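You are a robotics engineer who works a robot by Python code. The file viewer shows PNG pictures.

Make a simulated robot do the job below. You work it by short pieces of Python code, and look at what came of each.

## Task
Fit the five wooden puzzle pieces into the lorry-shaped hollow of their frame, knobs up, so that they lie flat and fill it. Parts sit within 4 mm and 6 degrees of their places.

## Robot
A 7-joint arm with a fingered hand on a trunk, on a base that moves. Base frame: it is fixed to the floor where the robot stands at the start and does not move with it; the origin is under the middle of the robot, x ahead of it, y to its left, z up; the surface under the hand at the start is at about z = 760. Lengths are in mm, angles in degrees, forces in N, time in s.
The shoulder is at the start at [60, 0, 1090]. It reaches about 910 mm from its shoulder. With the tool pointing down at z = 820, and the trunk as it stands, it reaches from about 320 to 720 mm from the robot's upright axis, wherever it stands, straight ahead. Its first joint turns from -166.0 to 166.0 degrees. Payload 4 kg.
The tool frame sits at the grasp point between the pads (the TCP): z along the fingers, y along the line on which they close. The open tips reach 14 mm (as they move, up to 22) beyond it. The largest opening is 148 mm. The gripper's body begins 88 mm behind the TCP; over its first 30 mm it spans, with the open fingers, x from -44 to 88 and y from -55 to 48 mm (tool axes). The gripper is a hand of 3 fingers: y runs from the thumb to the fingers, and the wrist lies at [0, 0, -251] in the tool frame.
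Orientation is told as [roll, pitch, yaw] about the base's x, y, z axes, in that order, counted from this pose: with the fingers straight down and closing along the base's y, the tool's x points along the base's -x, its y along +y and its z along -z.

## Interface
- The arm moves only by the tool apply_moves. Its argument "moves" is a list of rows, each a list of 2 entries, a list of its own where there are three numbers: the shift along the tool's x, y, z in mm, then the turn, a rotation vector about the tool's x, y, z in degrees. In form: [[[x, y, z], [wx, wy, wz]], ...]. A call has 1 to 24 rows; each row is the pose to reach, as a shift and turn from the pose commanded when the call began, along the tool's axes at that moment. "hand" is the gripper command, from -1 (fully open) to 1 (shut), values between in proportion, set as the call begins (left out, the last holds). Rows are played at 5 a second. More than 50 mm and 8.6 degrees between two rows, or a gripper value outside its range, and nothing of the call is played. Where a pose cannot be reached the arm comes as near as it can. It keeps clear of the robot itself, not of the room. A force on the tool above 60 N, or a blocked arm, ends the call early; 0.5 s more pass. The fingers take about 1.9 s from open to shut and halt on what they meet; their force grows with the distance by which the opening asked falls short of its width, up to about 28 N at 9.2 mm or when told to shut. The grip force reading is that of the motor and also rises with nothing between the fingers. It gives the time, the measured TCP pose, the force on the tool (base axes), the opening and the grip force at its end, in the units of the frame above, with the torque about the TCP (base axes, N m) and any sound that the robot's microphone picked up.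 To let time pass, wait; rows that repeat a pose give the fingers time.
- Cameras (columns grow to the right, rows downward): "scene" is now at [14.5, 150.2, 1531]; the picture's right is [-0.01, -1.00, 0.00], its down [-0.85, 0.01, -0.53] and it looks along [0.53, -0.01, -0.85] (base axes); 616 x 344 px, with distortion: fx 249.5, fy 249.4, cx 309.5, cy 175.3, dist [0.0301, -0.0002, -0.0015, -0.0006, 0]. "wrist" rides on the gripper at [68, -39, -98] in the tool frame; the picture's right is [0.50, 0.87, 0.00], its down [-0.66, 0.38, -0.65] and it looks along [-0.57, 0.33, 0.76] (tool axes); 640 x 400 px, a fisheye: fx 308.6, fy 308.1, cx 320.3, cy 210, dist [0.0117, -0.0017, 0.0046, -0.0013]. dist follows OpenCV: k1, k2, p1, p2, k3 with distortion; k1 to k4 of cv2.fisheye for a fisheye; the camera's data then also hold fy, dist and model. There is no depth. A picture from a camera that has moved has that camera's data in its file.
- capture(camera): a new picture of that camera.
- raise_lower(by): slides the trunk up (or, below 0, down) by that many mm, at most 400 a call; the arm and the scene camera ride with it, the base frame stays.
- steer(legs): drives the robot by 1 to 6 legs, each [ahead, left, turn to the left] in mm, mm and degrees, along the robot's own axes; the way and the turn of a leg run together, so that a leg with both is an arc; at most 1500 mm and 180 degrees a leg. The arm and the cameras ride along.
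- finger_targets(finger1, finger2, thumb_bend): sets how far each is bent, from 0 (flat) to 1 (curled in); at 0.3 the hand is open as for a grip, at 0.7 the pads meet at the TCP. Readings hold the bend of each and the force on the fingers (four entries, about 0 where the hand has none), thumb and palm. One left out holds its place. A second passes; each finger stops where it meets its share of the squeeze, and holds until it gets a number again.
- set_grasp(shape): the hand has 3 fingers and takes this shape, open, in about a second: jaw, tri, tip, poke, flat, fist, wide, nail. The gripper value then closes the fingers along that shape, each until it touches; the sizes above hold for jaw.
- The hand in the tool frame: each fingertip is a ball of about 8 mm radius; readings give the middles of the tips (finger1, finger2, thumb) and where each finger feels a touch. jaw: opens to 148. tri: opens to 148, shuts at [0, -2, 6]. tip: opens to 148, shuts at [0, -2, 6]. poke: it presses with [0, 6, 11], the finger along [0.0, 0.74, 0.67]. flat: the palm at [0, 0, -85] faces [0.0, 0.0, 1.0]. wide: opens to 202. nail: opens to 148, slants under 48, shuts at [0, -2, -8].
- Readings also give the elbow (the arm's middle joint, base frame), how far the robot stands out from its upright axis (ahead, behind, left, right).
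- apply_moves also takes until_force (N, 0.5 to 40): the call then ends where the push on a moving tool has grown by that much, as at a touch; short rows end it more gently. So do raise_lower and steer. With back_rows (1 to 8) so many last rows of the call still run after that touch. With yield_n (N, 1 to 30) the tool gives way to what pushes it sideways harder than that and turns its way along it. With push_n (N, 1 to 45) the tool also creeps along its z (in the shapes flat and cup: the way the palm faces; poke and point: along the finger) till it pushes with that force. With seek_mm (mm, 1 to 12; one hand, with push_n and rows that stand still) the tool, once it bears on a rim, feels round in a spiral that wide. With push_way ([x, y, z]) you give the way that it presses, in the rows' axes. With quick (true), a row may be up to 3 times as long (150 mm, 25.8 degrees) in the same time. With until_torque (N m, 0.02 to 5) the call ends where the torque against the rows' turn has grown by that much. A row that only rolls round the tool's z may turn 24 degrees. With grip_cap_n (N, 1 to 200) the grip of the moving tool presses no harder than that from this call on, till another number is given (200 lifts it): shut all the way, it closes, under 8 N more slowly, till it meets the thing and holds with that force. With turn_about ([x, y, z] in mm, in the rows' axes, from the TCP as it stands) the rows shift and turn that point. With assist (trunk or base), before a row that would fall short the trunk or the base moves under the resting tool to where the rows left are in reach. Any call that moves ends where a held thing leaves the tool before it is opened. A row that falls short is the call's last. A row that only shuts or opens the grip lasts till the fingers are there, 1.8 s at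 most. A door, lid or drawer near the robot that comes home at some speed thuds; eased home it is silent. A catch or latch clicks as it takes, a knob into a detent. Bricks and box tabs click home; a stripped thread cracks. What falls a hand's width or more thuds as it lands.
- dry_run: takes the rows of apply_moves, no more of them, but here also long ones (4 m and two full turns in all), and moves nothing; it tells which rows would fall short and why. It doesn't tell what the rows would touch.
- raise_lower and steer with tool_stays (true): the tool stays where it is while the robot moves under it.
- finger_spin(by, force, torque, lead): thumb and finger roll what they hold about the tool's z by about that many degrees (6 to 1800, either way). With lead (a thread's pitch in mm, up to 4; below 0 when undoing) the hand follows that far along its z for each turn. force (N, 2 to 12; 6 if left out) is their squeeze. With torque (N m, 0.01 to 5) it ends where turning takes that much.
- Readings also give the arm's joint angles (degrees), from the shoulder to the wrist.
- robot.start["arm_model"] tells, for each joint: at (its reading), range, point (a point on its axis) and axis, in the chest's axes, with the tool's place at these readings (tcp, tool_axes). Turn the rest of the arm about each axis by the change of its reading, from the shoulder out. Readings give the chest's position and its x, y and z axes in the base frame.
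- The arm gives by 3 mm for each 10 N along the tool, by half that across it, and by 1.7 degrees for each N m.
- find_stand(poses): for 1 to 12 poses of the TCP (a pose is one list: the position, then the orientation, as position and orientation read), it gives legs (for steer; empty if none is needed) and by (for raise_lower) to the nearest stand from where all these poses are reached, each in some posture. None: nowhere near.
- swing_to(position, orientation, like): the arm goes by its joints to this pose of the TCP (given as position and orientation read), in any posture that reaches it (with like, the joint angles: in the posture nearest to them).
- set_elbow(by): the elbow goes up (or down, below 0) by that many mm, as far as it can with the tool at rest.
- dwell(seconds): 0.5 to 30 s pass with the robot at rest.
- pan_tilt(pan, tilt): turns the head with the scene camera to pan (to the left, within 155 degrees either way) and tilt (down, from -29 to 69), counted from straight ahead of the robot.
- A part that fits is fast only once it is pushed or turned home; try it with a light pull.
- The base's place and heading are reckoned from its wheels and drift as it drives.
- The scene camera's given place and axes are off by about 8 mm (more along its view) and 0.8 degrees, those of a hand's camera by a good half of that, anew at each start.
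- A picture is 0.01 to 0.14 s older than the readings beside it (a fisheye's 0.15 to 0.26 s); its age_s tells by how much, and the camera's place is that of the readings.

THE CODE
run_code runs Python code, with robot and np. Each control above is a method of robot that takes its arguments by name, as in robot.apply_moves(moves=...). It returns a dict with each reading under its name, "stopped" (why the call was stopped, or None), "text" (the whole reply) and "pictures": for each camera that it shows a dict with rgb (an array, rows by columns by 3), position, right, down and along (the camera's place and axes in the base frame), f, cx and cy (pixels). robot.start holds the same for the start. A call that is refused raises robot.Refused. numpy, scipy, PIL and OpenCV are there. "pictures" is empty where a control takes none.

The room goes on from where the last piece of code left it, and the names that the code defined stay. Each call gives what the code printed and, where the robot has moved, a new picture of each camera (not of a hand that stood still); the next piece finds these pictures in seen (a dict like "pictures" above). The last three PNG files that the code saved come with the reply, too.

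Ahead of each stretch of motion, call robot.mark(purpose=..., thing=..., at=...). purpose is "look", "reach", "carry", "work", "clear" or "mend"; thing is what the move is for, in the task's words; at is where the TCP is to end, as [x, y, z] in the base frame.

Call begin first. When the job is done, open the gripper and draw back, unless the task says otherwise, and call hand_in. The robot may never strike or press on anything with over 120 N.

Request:
begin()

```text
The code runs in /workdir/runs/start0.
t: 0.0
position: [360.5, -184.6, 1016.3]
orientation: [0.0, 0.0, 0.0]
force: [0.5, -0.4, 0.4]
torque: [-0.02, 0.0, -0.03]
finger_gap: 147.8
grasp_force: 0.1
shape: jaw
bend: [0.3, 0.3, 0.3]
finger forces: [0.1, 0.0, 0.0, 0.0, 0.1, 0.0]
fingertips: [[70.7, 41.5, 5.8], [-70.9, 41.3, 6.1], [1.0, -82.0, 6.5]]
joint angles: [25.9, 5.2, -6.0, 119.7, 0.7, 55.1, -122.2]
elbow: [120.1, -31.2, 1422.8]
trunk travel left (down, up): [-525.0, 65.0]
robot x, y, heading: [-0.7, 0.5, 0.3]
stands out: [443.0, 285.0, 329.0, 276.0]
chest position: [0.7, 0.0, 1089.6]
chest axes: [[1.0, 0.0, 0.0], [0.0, 1.0, 0.0], [0.0, 0.0, 1.0]]
head pan, tilt: [-0.6, 58.0]
at 0 s; pictures: scene, wrist
```

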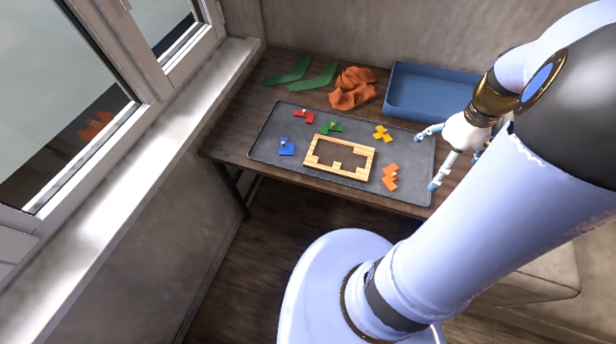

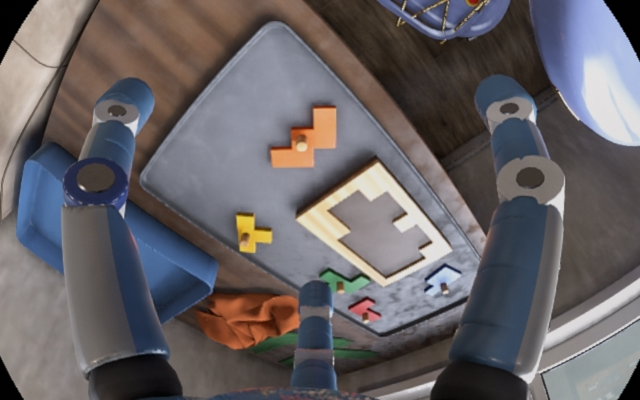

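```python
import cv2, json
from PIL import Image
print(robot.start.keys())
for k,v in robot.start.items():
    if k not in('pictures','text'): print(k,v)
P=robot.start['pictures']
for c in P:
    print(c,{k:v for k,v in P[c].items() if k!='rgb'})
im=P['scene']['rgb']
Image.fromarray(im[90:220,235:450]).resize((215*6,130*6),Image.BICUBIC).save('s.png')
im=P['wrist']['rgb']
Image.fromarray(im[80:350,210:490]).resize((280*4,270*4),Image.BICUBIC).save('w.png')
```

```text
dict_keys(['stopped', 'text', 't', 'position', 'orientation', 'force', 'torque', 'finger_gap', 'grasp_force', 'shape', 'bend', 'finger forces', 'fingertips', 'joint angles', 'elbow', 'trunk travel left (down, up)', 'robot x, y, heading', 'stands out', 'chest position', 'chest axes', 'head pan, tilt', 'pictures', 'arm_model'])
stopped None
t 0.0
position [360.5, -184.6, 1016.3]
orientation [0.0, 0.0, 0.0]
force [0.5, -0.4, 0.4]
torque [-0.02, 0.0, -0.03]
finger_gap 147.8
grasp_force 0.1
shape jaw
bend [0.3, 0.3, 0.3]
finger forces [0.1, 0.0, 0.0, 0.0, 0.1, 0.0]
fingertips [[70.7, 41.5, 5.8], [-70.9, 41.3, 6.1], [1.0, -82.0, 6.5]]
joint angles [25.9, 5.2, -6.0, 119.7, 0.7, 55.1, -122.2]
elbow [120.1, -31.2, 1422.8]
trunk travel left (down, up) [-525.0, 65.0]
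robot x, y, heading [-0.7, 0.5, 0.3]
stands out [443.0, 285.0, 329.0, 276.0]
chest position [0.7, 0.0, 1089.6]
chest axes [[1.0, 0.0, 0.0], [0.0, 1.0, 0.0], [0.0, 0.0, 1.0]]
head pan, tilt [-0.6, 58.0]
arm_model {'at': [25.88, 5.18, -6.0, 119.7, 0.67, 55.15, -122.25], 'range': [[-164.0, 164.0], [-84.0, 118.0], [-147.0, 147.0], [2.0, 147.0], [-164.0, 164.0], [-115.0, 115.0], [-172.0, 172.0]], 'point': [[60.0, 0.0, -161.7], [60.0, 0.0, 0.2], [68.2, -4.0, 100.8], [118.2, -32.5, 332.1], [207.9, -88.6, 303.0], [360.6, -184.8, 177.3], [360.6, -184.8, 107.3]], 'axis': [[0.0, 0.0, -1.0], [0.4365, 0.8997, 0.0], [0.0813, -0.0395, 0.9959], [0.5278, 0.8493, -0.0094], [0.6942, -0.4377, -0.5715], [0.5334, 0.8458, 0.0001], [0.0001, 0.0001, -1.0]], 'slides': [False, False, False, False, False, False, False], 'tcp': [360.6, -184.8, -73.4], 'tool_axes': [[-1.0, -0.0001, -0.0001], [-0.0001, 1.0, 0.0001], [0.0001, 0.0001, -1.0]]}
scene {'position': array([  14.5,  150.2, 1531. ]), 'right': array([-0.0106, -0.9999,  0.    ]), 'down': array([-0.8482,  0.009 , -0.5296]), 'along': array([ 0.5295, -0.0057, -0.8483]), 'f': 249.5, 'cx': 309.5, 'cy': 175.3, 'fy': 249.4, 'dist': array([ 0.0301, -0.0002, -0.0015, -0.0006,  0.    ]), 'model': 'radial', 'age_s': 0.04}
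wrist {'position': array([ 293. , -224. , 1114.7]), 'right': array([-0.5007,  0.8657, -0.    ]), 'down': array([0.6546, 0.3787, 0.6543]), 'along': array([ 0.5664,  0.3276, -0.7563]), 'f': 308.6, 'cx': 320.3, 'cy': 210.0, 'fy': 308.1, 'dist': array([ 0.0117, -0.0017,  0.0046, -0.0013]), 'model': 'fisheye', 'age_s': 0.223}
at 0 s; pictures: s.png, w.png
```

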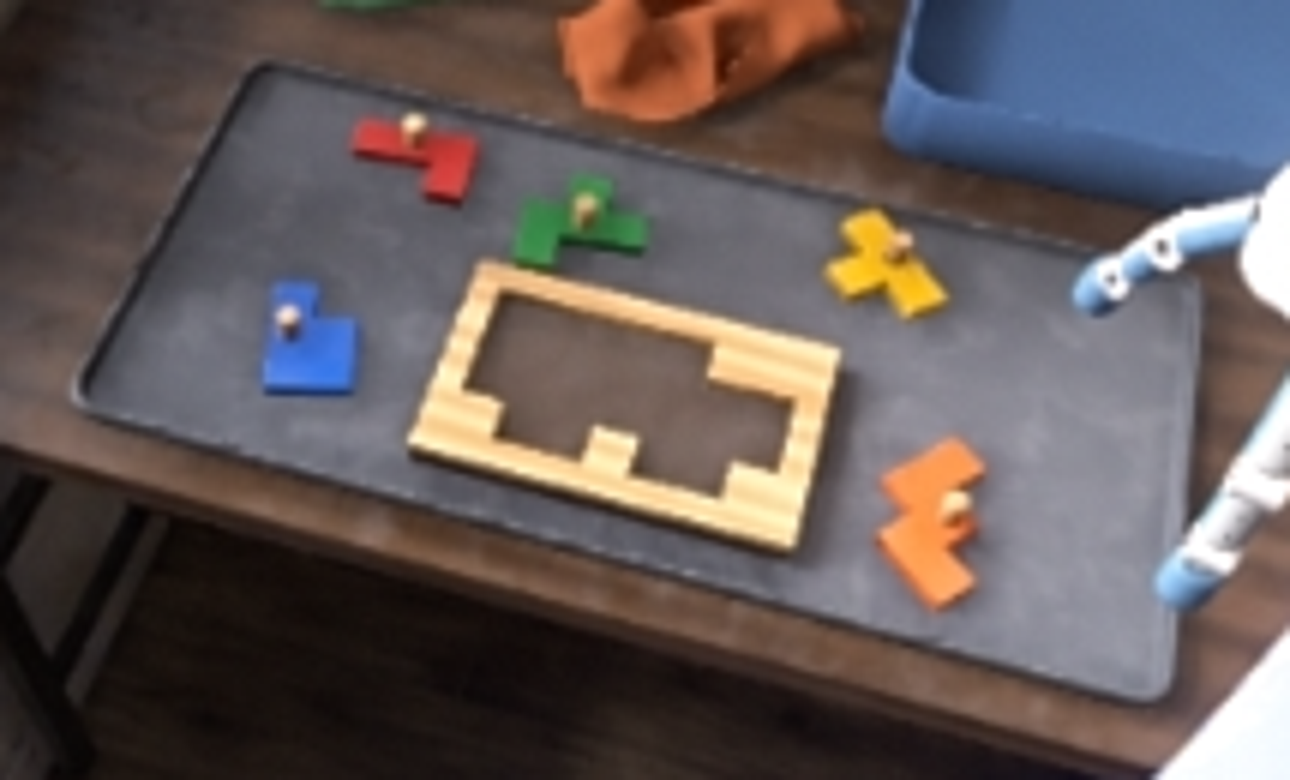

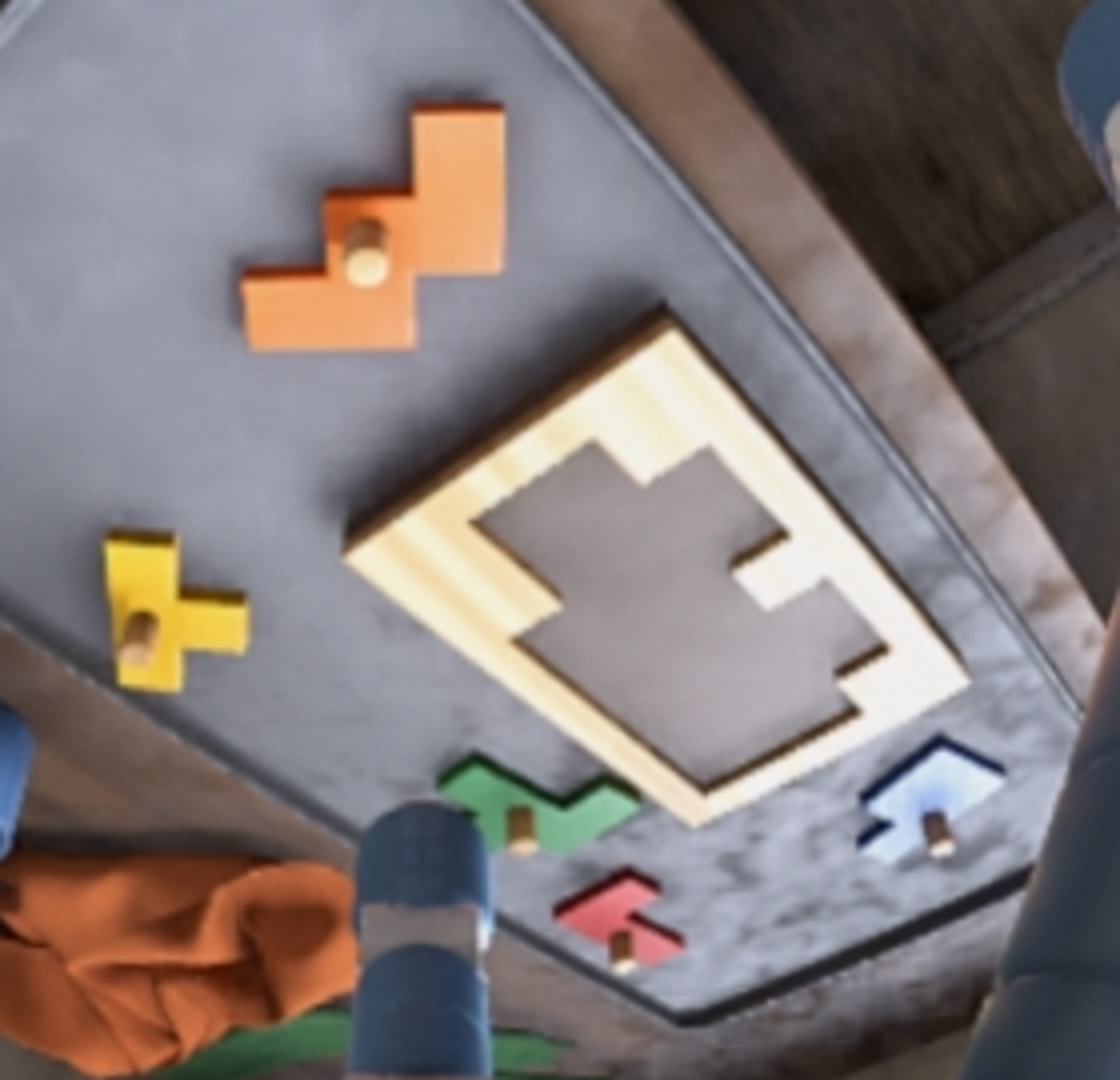

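```python
def proj(cam,X):
    X=np.asarray(X,float); d=X-np.asarray(cam['position'])
    x=d@np.asarray(cam['right']); y=d@np.asarray(cam['down']); z=d@np.asarray(cam['along'])
    k=cam['dist']
    if cam['model']=='fisheye':
        r=np.hypot(x,y); th=np.arctan2(r,z)
        td=th*(1+k[0]*th**2+k[1]*th**4+k[2]*th**6+k[3]*th**8)
        s=td/np.maximum(r,1e-9); a=x*s; b=y*s
    else:
        a=x/z;b=y/z;r2=a*a+b*b
        q=1+k[0]*r2+k[1]*r2**2+k[4]*r2**3
        a,b=a*q+2*k[2]*a*b+k[3]*(r2+2*a*a), b*q+k[2]*(r2+2*b*b)+2*k[3]*a*b
    return np.stack([cam['cx']+cam['f']*a,cam['cy']+cam['fy']*b],-1)
def ray(cam,uv):
    uv=np.asarray(uv,float).reshape(-1,1,2)
    K=np.array([[cam['f'],0,cam['cx']],[0,cam['fy'],cam['cy']],[0,0,1]])
    if cam['model']=='fisheye':
        a=(uv[:,0,0]-cam['cx'])/cam['f']; b=(uv[:,0,1]-cam['cy'])/cam['fy']
        td=np.hypot(a,b); th=td.copy(); k=cam['dist']
        for i in range(20):
            th=td/(1+k[0]*th**2+k[1]*th**4+k[2]*th**6+k[3]*th**8)
        s=np.sin(th)/np.maximum(td,1e-9)
        v=np.stack([a*s,b*s,np.cos(th)],-1)
    else:
        p=cv2.undistortPoints(uv,K,np.asarray(cam['dist'])).reshape(-1,2)
        v=np.c_[p,np.ones(len(p))]
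    d=v@np.array([cam['right'],cam['down'],cam['along']])
    return d/np.linalg.norm(d,axis=1,keepdims=True)
def hit(cam,uv,z):
    d=ray(cam,uv); p=np.asarray(cam['position'])
    return p+d*((z-p[2])/d[:,2])[:,None]
def rect(cam,z,x0,x1,y0,y1,s=2,grid=50):
    # up = +x, right = -y
    xs=x1-(np.arange(int((x1-x0)*s))+.5)/s; ys=y1-(np.arange(int((y1-y0)*s))+.5)/s
    X,Y=np.meshgrid(xs,ys,indexing='ij')
    uv=proj(cam,np.stack([X,Y,np.full_like(X,z)],-1)).astype(np.float32)
    o=cv2.remap(cam['rgb'],uv[...,0],uv[...,1],cv2.INTER_CUBIC)
    o=np.ascontiguousarray(o)
    if grid:
        for x in range(int(np.ceil(x0/grid))*grid,int(x1),grid):
            r=int((x1-x)*s); cv2.putText(o,str(x),(2,r-2),0,.45,(255,255,255),1)
            for y in range(int(np.ceil(y0/grid))*grid,int(y1),grid):
                c=int((y1-y)*s); cv2.drawMarker(o,(c,r),(0,255,255),cv2.MARKER_CROSS,7,1)
        for y in range(int(np.ceil(y0/grid))*grid,int(y1),grid):
            c=int((y1-y)*s); cv2.putText(o,str(y),(c-10,12),0,.45,(255,255,255),1)
    return o
S0=P['scene'];W0=P['wrist']
a=rect(S0,772,330,780,-230,400,2);b=rect(W0,772,330,780,-230,400,2)
Image.fromarray(a).save('s.png');Image.fromarray(b).save('w.png')
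```

```text
at 0 s; pictures: s.png, w.png
```

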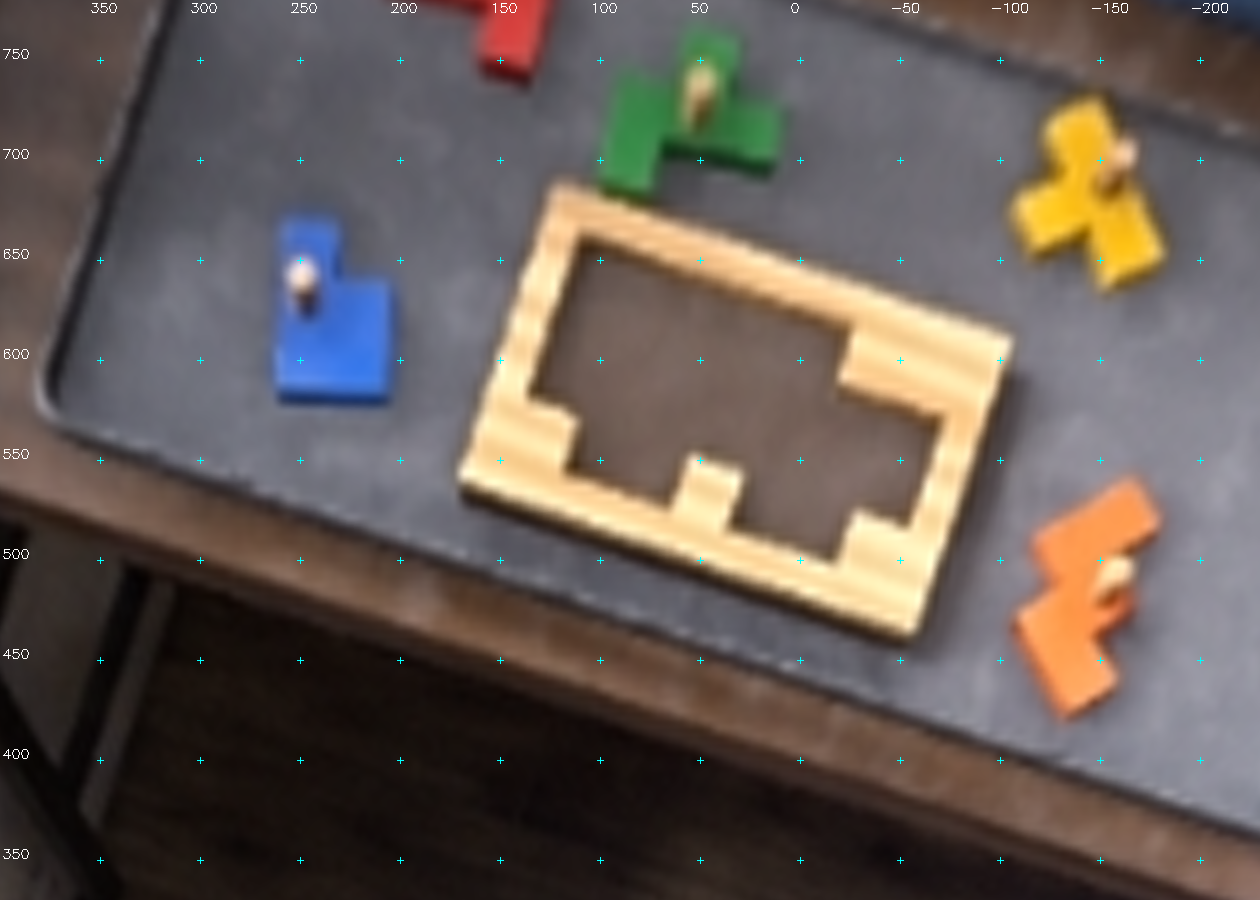

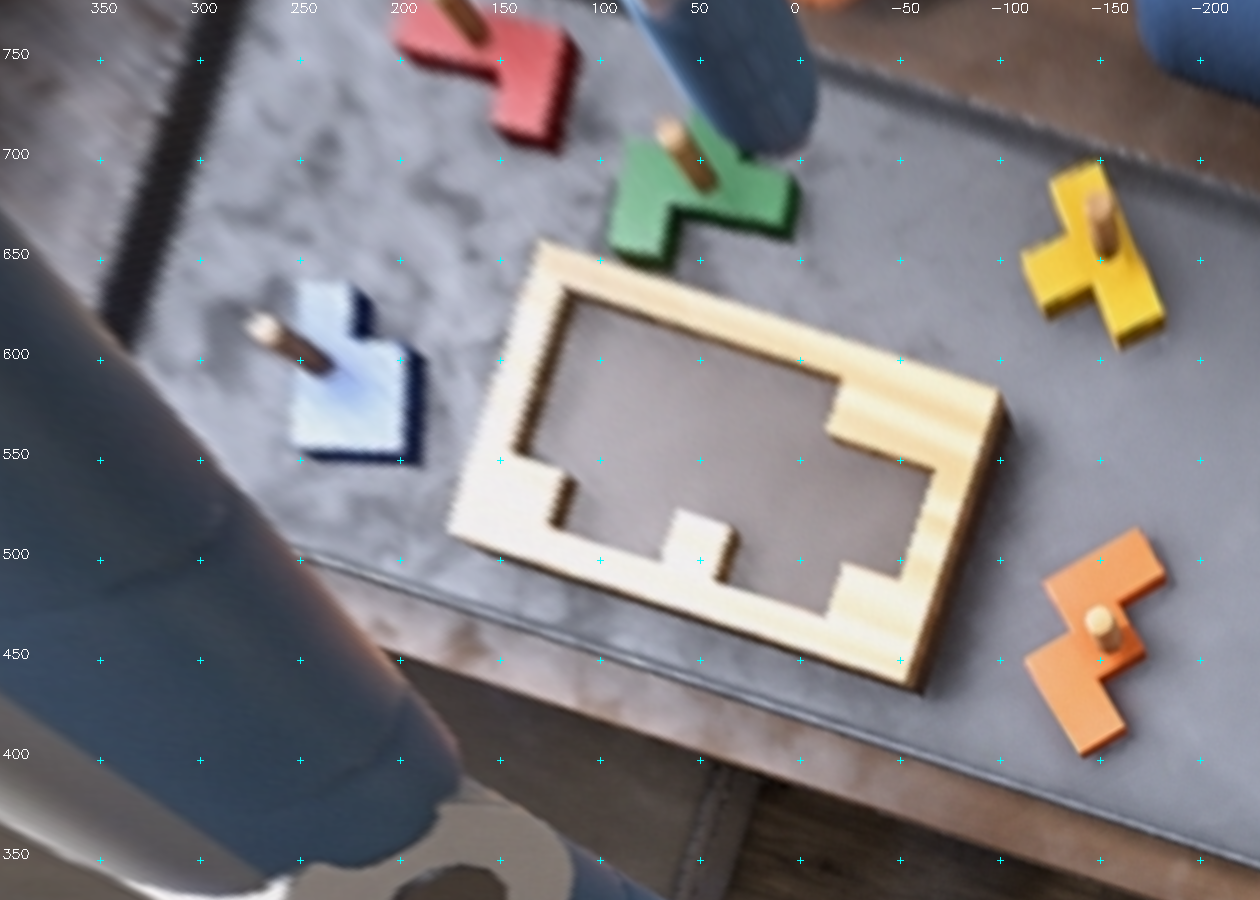

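```python
# grid: (row, col) seen from above, row grows toward the robot, col grows to the right
H=set([(0,c) for c in range(5)]+[(r,c) for r in(1,2) for c in range(7)]+[(3,1),(3,2),(3,4),(3,5)])
# cells relative to knob cell
PC={'blue':[(-1,0),(0,0),(0,1),(1,0),(1,1)],
'green':[(-1,0),(0,-1),(0,0),(0,1),(1,-1)],
'red':[(0,-1),(0,0),(0,1),(1,1)],
'yellow':[(-1,0),(0,0),(1,0),(0,-1)],
'orange':[(-1,0),(-1,1),(0,0),(0,-1),(1,-1)]}
def rotc(cs,k):
    for i in range(k): cs=[(-c,r) for r,c in cs]   # ccw seen from above
    return cs
sols=[]
def solve(rem,left,cur):
    if not left: sols.append(dict(cur));return
    t=min(rem)
    for n in left:
        for k in range(4):
            cs=rotc(PC[n],k); m=min(cs); o=(t[0]-m[0],t[1]-m[1])
            s={(r+o[0],c+o[1]) for r,c in cs}
            if s<=rem: solve(rem-s,[x for x in left if x!=n],cur+[(n,(k,o))])
solve(H,list(PC),[])
for s in sols:
    g=[['.']*7 for _ in range(4)]
    for n,(k,o) in s.items():
        for r,c in rotc(PC[n],k): g[r+o[0]][c+o[1]]=n[0].upper() if (r,c)==(0,0) else n[0]
    print(s);print('\n'.join(''.join(r) for r in g))
Image.fromarray(S0['rgb']).resize((616*2+300,int(344*(616*2+300)/616)),Image.BICUBIC).save('s.png')
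Image.fromarray(rect(S0,772,380,900,-300,420,2)).save('s2.png')
for z in(0,150,300): print(z,hit(S0,[[277,335],[290,280],[310,245],[350,228],[390,240],[248,218]],z).round())
```

```text
{'red': (1, (1, 0)), 'yellow': (3, (1, 2)), 'green': (3, (1, 4)), 'orange': (2, (2, 5)), 'blue': (3, (2, 2))}
rrygg..
RyYyGgo
rbBbgOo
.bb.oo.
0 [[   5.  316.    0.]
 [ 266.  259.    0.]
 [ 464.  142.    0.]
 [ 571. -114.    0.]
 [ 491. -355.    0.]
 [ 646.  544.    0.]]
150 [[   6.  300.  150.]
 [ 241.  248.  150.]
 [ 420.  143.  150.]
 [ 516.  -88.  150.]
 [ 444. -305.  150.]
 [ 584.  506.  150.]]
300 [[   7.  284.  300.]
 [ 216.  237.  300.]
 [ 376.  144.  300.]
 [ 462.  -63.  300.]
 [ 398. -256.  300.]
 [ 522.  467.  300.]]
at 0 s; pictures: s.png, s2.png
```

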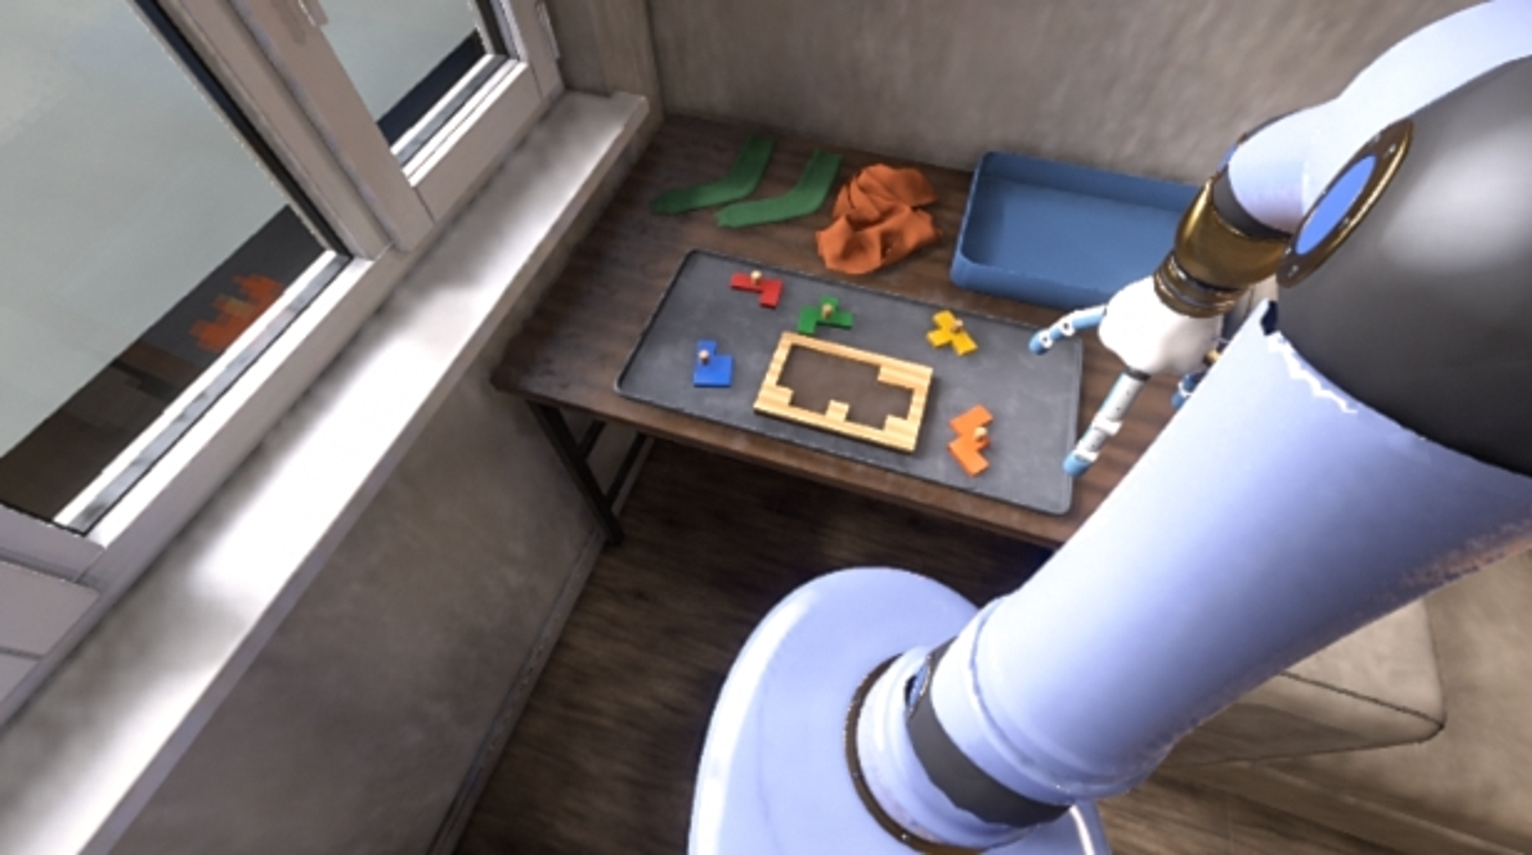

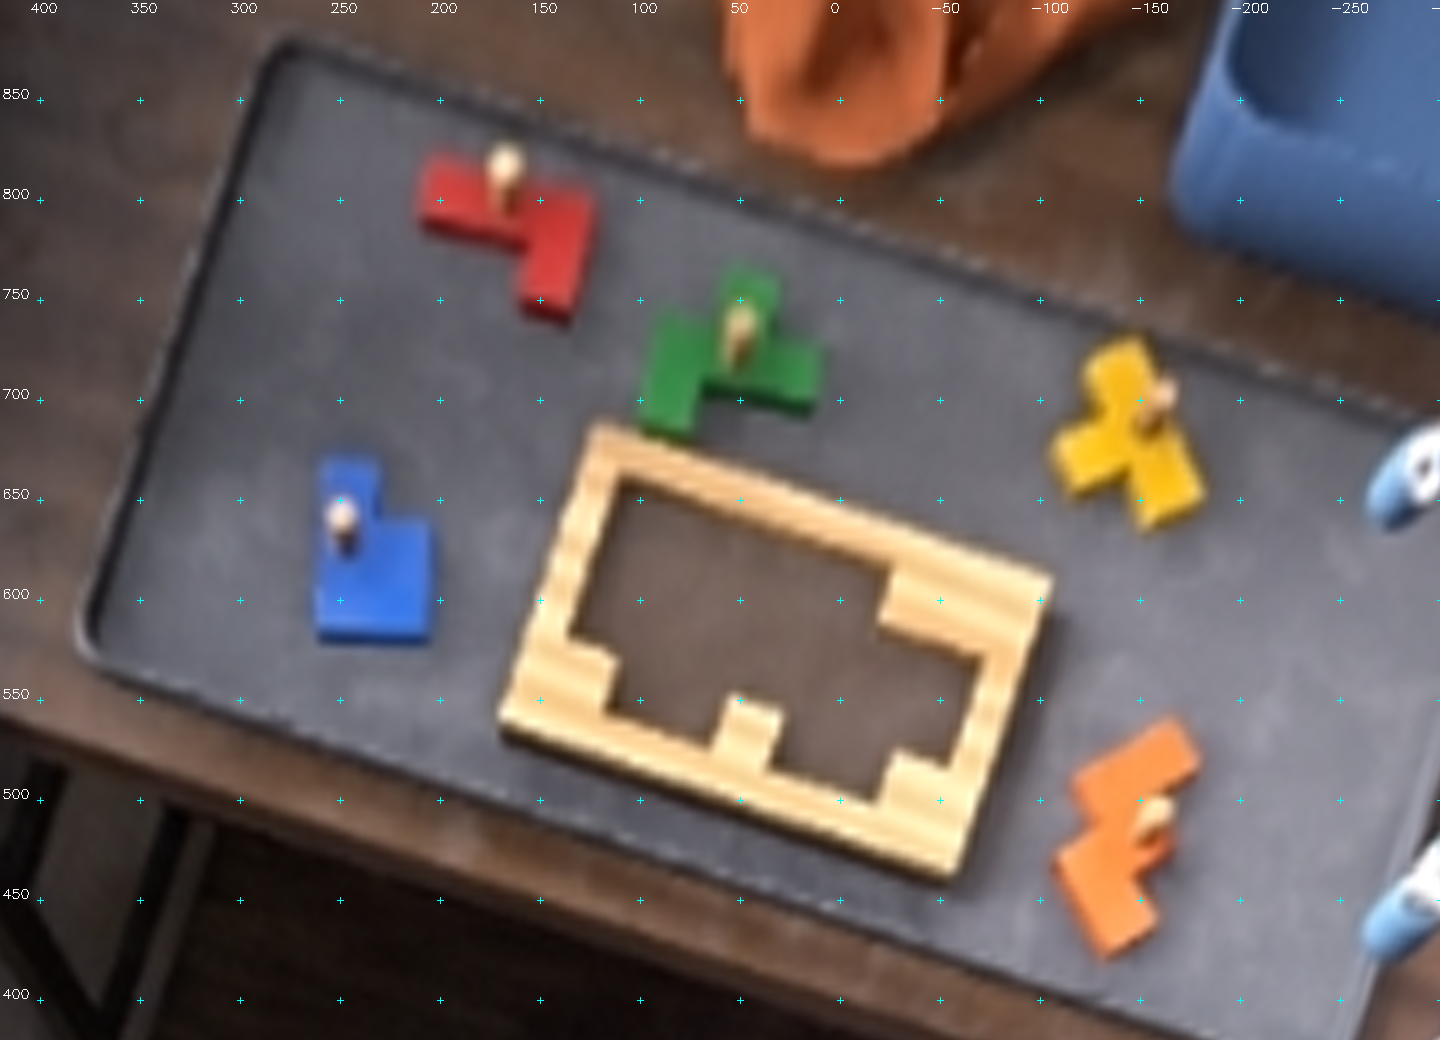

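```python
n=np.array([.956,-.292]);t=np.array([.292,.956])
def nt(p): return np.c_[p[:,:2]@n,p[:,:2]@t].round()
k=2.487
print('wall foot',nt(hit(S0,np.array([[610,545],[450,830]])/k,0)))
for z in(800,900,1000,1100): print('sill',z,nt(hit(S0,np.array([[645,100],[490,365],[130,850]])/k,z)).tolist())
print('table edge',nt(hit(S0,np.array([[495,378],[800,468],[1055,540]])/k,760)))
for z in(300,700,800,928): print('disc',z,hit(S0,np.array([(690,830),(700,760),(740,650),(790,595),(870,567),(930,578),(975,603)])/k,z)[:,:2].round().tolist())
print('stool',[nt(hit(S0,np.array([[1420,600],[1445,720],[1160,765]])/k,z)).tolist() for z in (0,400)])
poses=[[785,168,800,0,0,-70],[785,168,860,0,0,-70],[700,48,800,0,0,-25],[670,-150,800,0,0,-39],[465,-152,800,0,0,-100],[610,242,800,0,0,0],[600,110,800,0,0,12],[520,-20,800,0,0,33],[585,55,800,0,0,-167]]
try: print(robot.find_stand(poses=poses))
except Exception as e: print(e)
```

```text
wall foot [[ 446.  723.]
 [-216.  777.]]
sill 800 [[1118.0, 753.0], [409.0, 709.0], [-211.0, 729.0]]
sill 900 [[961.0, 670.0], [349.0, 632.0], [-186.0, 649.0]]
sill 1000 [[804.0, 587.0], [289.0, 556.0], [-161.0, 570.0]]
sill 1100 [[647.0, 504.0], [229.0, 479.0], [-137.0, 490.0]]
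table edge [[ 413.  720.]
 [ 392.  227.]
 [ 382. -123.]]
disc 300 [[12.0, 282.0], [113.0, 271.0], [299.0, 204.0], [405.0, 105.0], [462.0, -62.0], [437.0, -182.0], [385.0, -263.0]]
disc 700 [[13.0, 239.0], [81.0, 232.0], [206.0, 187.0], [278.0, 120.0], [316.0, 7.0], [300.0, -74.0], [265.0, -129.0]]
disc 800 [[13.0, 229.0], [73.0, 222.0], [183.0, 182.0], [246.0, 123.0], [280.0, 24.0], [266.0, -47.0], [235.0, -95.0]]
disc 928 [[13.0, 215.0], [63.0, 209.0], [154.0, 177.0], [206.0, 128.0], [234.0, 46.0], [222.0, -12.0], [196.0, -52.0]]
stool [[[879.0, -1232.0], [596.0, -1216.0], [320.0, -627.0]], [[641.0, -872.0], [433.0, -859.0], [229.0, -424.0]]]
{'stopped': None, 'text': 'legs: [[225.0, 150.0, 0.0]]\nby: 0.0', 'legs': [[225.0, 150.0, 0.0]], 'by': 0.0, 'pictures': {}}
at 0 s; pictures: scene, wrist
```

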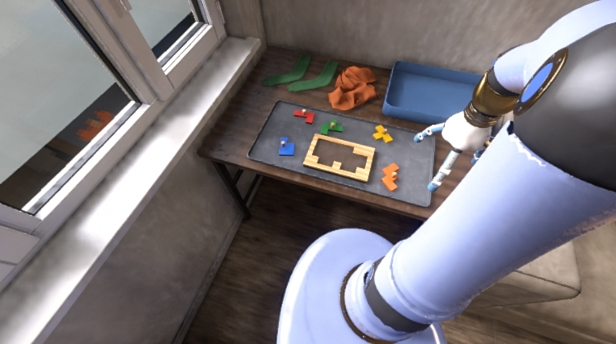

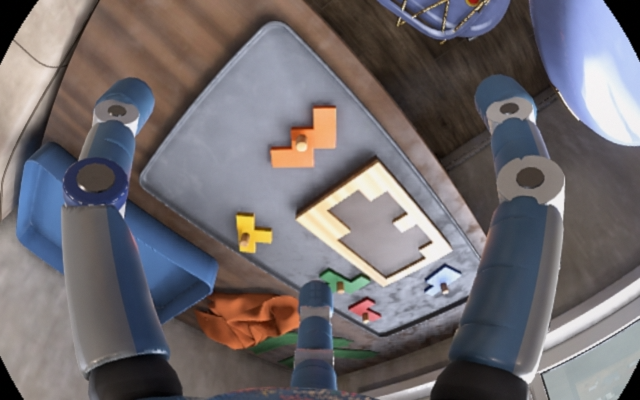

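```python
from scipy.spatial.transform import Rotation as Rot
R0=np.diag([-1.,1,-1])
def Rof(o): return Rot.from_euler('xyz',o,degrees=True).as_matrix()@R0
def rows_to(cur_p,cur_R,way):
    out=[]
    for p,R in way:
        out.append([(cur_R.T@(np.asarray(p,float)-cur_p)).tolist(),Rot.from_matrix(cur_R.T@R).as_rotvec(degrees=True).tolist()])
    return out
last=robot.start
cp=np.array(last['position']);cR=Rof(last['orientation'])
off=np.array([100,100,0])
seq=[(465,-152,850,-100),(465,-152,795,-100),(520,-20,850,33),(520,-20,800,33),(610,242,850,0),(610,242,795,0),(555,60,800,-107),(790,168,860,-70),(790,168,795,-70),(600,110,800,12),(700,48,795,-25),(570,0,800,-122),(670,-150,795,-39),(585,55,800,-167)]
r=robot.dry_run(moves=rows_to(cp,cR,[(np.array(s[:3])-off,Rof([0,0,s[3]])) for s in seq]))
print(r['text'])
```

```text
every row is in reach
fingertips at the last pose, as now bent (base frame): [[563.0, -69.0, 794.0], [425.0, -101.0, 794.0], [467.0, 35.0, 794.0]]
at 0 s; pictures: scene, wrist
```

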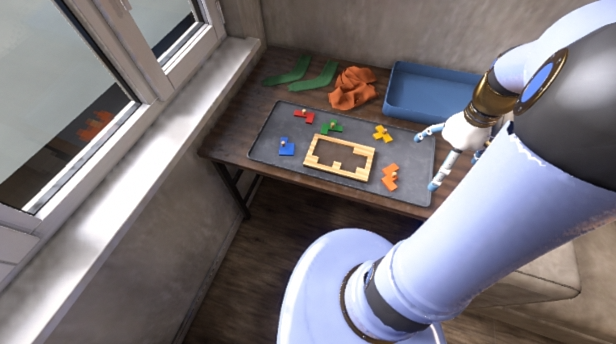

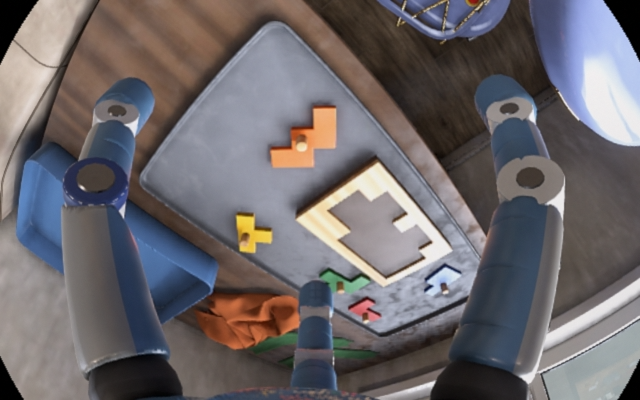

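```python
robot.mark(purpose="reach",thing="puzzle pieces",at=[460,-85,1016])
last=robot.steer(legs=[[100,100,0]])
print(last['text'])
```

```text
t: 1.8
position: [463.2, -81.9, 1015.3]
orientation: [0.0, 0.0, 0.0]
force: [-0.6, 0.2, 0.4]
torque: [-0.01, 0.03, 0.01]
finger_gap: 147.8
grasp_force: 0.0
shape: jaw
bend: [0.3, 0.3, 0.3]
finger forces: [0.0, 0.0, 0.0, 0.0, 0.0, 0.0]
fingertips: [[70.7, 41.5, 5.8], [-70.9, 41.3, 6.1], [1.0, -82.0, 6.5]]
joint angles: [25.9, 5.2, -6.0, 119.7, 0.7, 55.1, -122.2]
elbow: [221.1, 70.9, 1421.5]
trunk travel left (down, up): [-525.0, 65.0]
robot x, y, heading: [101.1, 103.6, -0.2]
stands out: [443.0, 351.0, 329.0, 325.0]
chest position: [102.1, 102.3, 1089.5]
chest axes: [[1.0, 0.0003, 0.0001], [-0.0003, 1.0, 0.0001], [-0.0001, -0.0001, 1.0]]
head pan, tilt: [-0.6, 58.0]
at 2 s; pictures: scene, wrist
```

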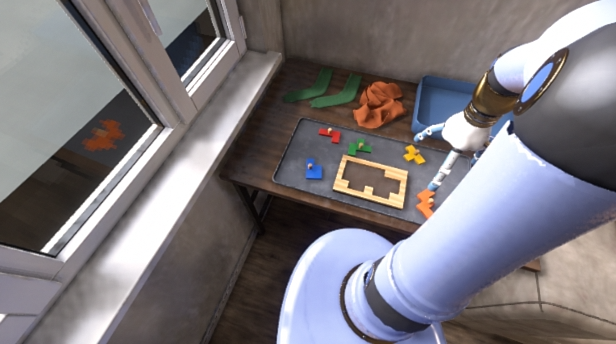

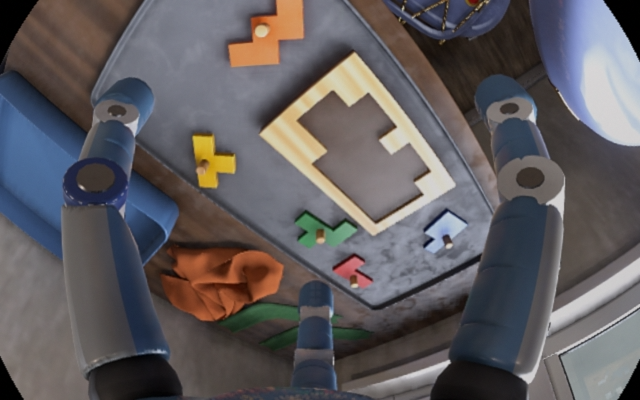

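```python
def snap(cam='wrist',n=4):
    acc=[];pos=[];ax=[]
    for i in range(n):
        r=robot.capture(camera=cam); c=r['pictures'][cam]
        acc.append(c['rgb'].astype(np.float32))
    c=dict(c); c['f32']=np.mean(acc,0); c['rgb']=np.clip(c['f32']+.5,0,255).astype(np.uint8)
    c['rd']={k:v for k,v in r.items() if k not in('pictures','text')}
    return c
W1=snap();S1=snap('scene')
print(W1['rd'],W1['position'],W1['along'])
a=rect(S1,772,400,850,-230,320,2.4);b=rect(W1,772,400,850,-230,320,2.4)
Image.fromarray(a).save('s.png');Image.fromarray(b).save('w.png')
Image.fromarray(W1['rgb'][0:320,170:490]).resize((1280,1280),Image.BICUBIC).save('w2.png')
```

```text
{'stopped': None, 'taken': ''} [ 396.3 -123.5 1114.5] [ 0.5654  0.3288 -0.7565]
at 2 s; pictures: s.png, w.png, w2.png
```

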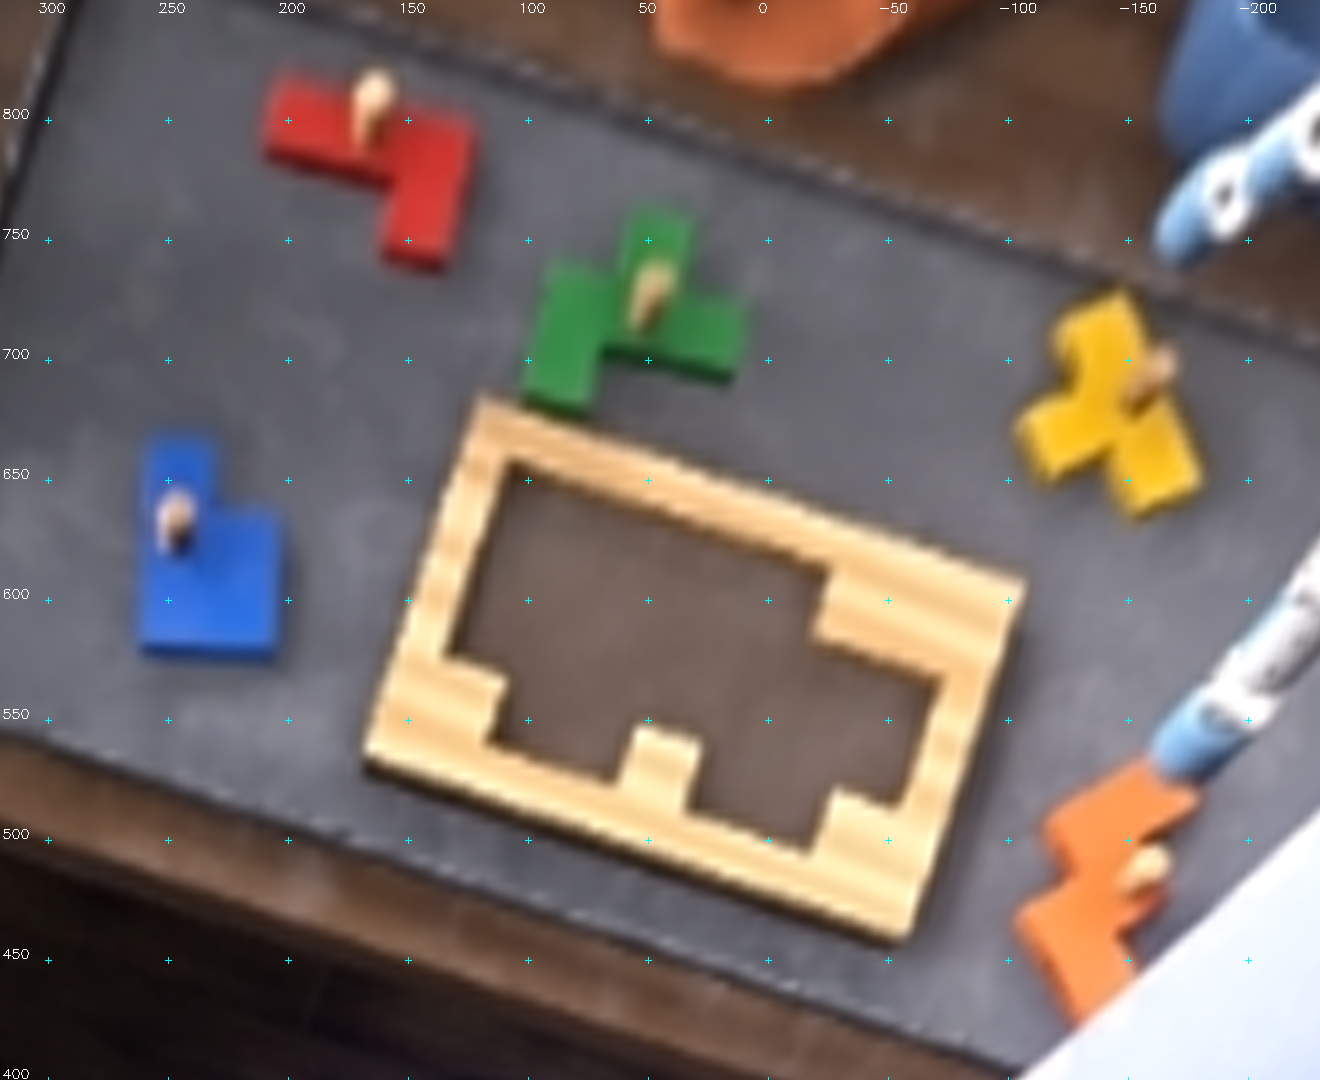

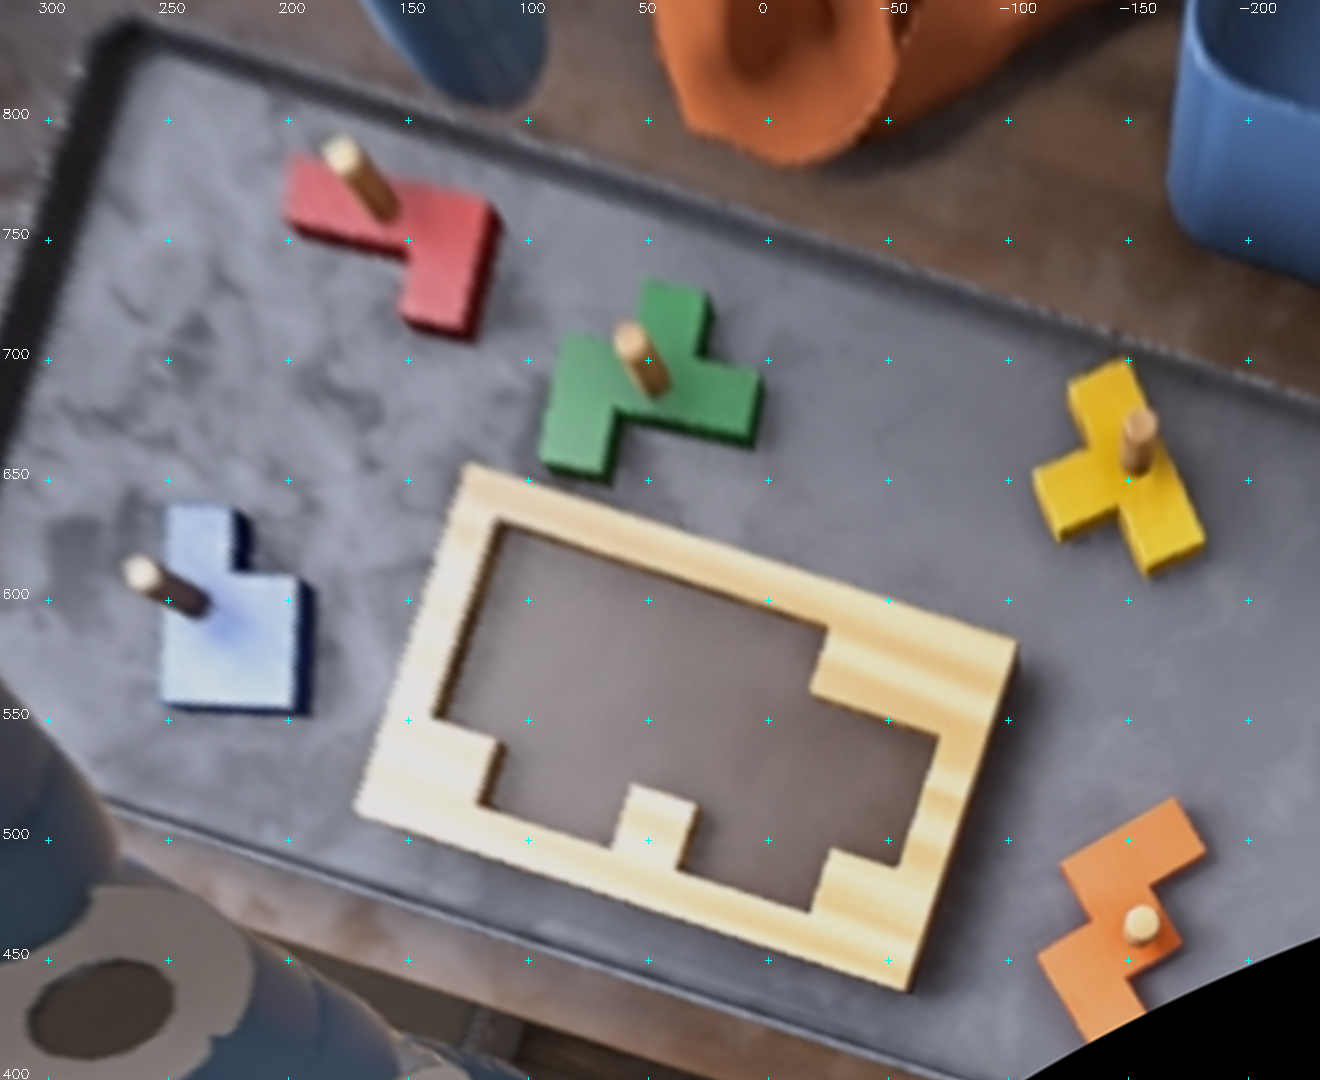

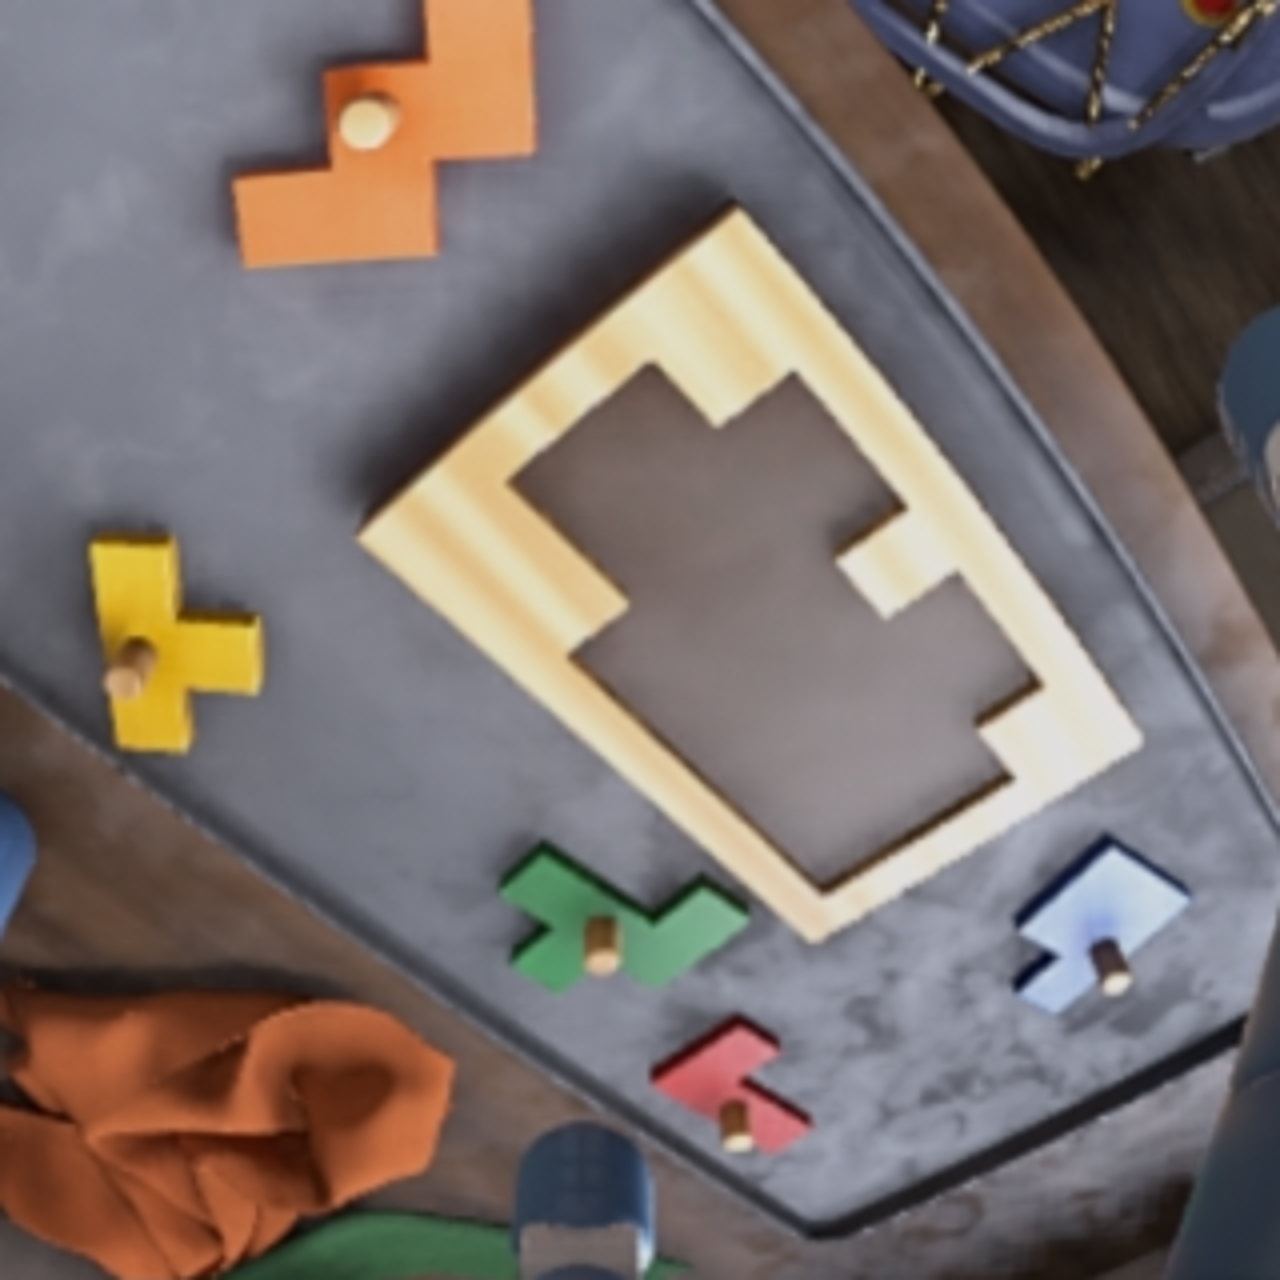

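```python
from scipy.optimize import least_squares
from scipy.ndimage import map_coordinates, gaussian_filter1d
def outline(cells):
    # object coords in cells: X=-row, Y=-col ; returns ccw corner list with outward offset signs
    S={(-r,-c) for r,c in cells}; E={}
    for x,y in S:
        if (x,y-1) not in S: E[(x-.5,y-.5)]=(x+.5,y-.5)
        if (x+1,y) not in S: E[(x+.5,y-.5)]=(x+.5,y+.5)
        if (x,y+1) not in S: E[(x+.5,y+.5)]=(x-.5,y+.5)
        if (x-1,y) not in S: E[(x-.5,y+.5)]=(x-.5,y-.5)
    p=min(E);L=[p]
    while E[L[-1]]!=p: L.append(E[L[-1]])
    L=np.array(L);a=L-np.roll(L,1,0);b=np.roll(L,-1,0)-L
    k=np.abs(a[:,0]*b[:,1]-a[:,1]*b[:,0])>.5
    L,a,b=L[k],a[k],b[k]
    return L,np.c_[a[:,1],-a[:,0]]+np.c_[b[:,1],-b[:,0]]
OL={n:outline(PC[n]) for n in PC}
OL['hollow']=outline([(r-1.5,c-3) for r,c in H])
OL['outer']=outline([(r-1.5,c-3) for r in range(4) for c in range(7)])
def poly(n,D):
    L,O=OL[n]
    off={'hollow':D['gf'],'outer':D['m']}.get(n,-D['gp'])
    return L*D['c']+O*off
def Rz(a):
    a=np.radians(a);return np.array([[np.cos(a),-np.sin(a),0],[np.sin(a),np.cos(a),0],[0,0,1]])
def camfix(cam,mount,dp=np.zeros(6)):
    A=np.array([cam['right'],cam['down'],cam['along']]).T
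    U,_,Vt=np.linalg.svd(A);A=U@Vt
    p=np.asarray(cam['position'])+A@mount[:3]+dp[:3]
    A=Rot.from_rotvec(dp[3:],degrees=True).as_matrix()@A@Rot.from_rotvec(mount[3:],degrees=True).as_matrix()
    c=dict(cam);c.update(position=p,right=A[:,0],down=A[:,1],along=A[:,2]);return c
D=dict(c=28.,gf=.5,gp=.5,m=20.,zf=775.,zp=770.,hk=22.,rk=6.5,h=8.)
def px2w(u,v): return np.array([850-v/2.4,320-u/2.4])
OB={'frame':[*px2w(688,726),-17.7],'red':[*px2w(386,210),-12],'green':[*px2w(660,385),-10],'yellow':[*px2w(1138,466),22],'blue':[*px2w(198,606),-2],'orange':[*px2w(1136,932),29]}
def obj_pts(n,D,pose):
    q=poly(n,D); z=D['zf'] if n in('hollow','outer') else D['zp']
    return np.c_[q,np.zeros(len(q))]@Rz(pose[2]).T+[pose[0],pose[1],z]
def drawpoly(o,cam,Q,s,org,col):
    pts=np.concatenate([np.linspace(Q[i],Q[(i+1)%len(Q)],12) for i in range(len(Q))])
    uv=(proj(cam,pts)-org+.5)*s-.5
    cv2.polylines(o,[np.round(uv*16).astype(np.int32)],True,col,1,cv2.LINE_AA,4)
def crop(cam,box,s):
    return np.ascontiguousarray(cv2.resize(cam['rgb'][box[1]:box[3],box[0]:box[2]],None,fx=s,fy=s,interpolation=cv2.INTER_CUBIC))
D['zf']=772;D['zp']=772
o=crop(W1,(170,0,490,320),4)
for n in OL: drawpoly(o,W1,obj_pts(n,D,OB.get(n,OB['frame'])),4,np.array([170,0]),(255,0,255))
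Image.fromarray(o).save('w.png')
print(robot.capture(camera='wrist')['pictures']['wrist']['position'])
```

```text
[ 396.3 -123.5 1114.5]
at 2 s; pictures: w.png
```

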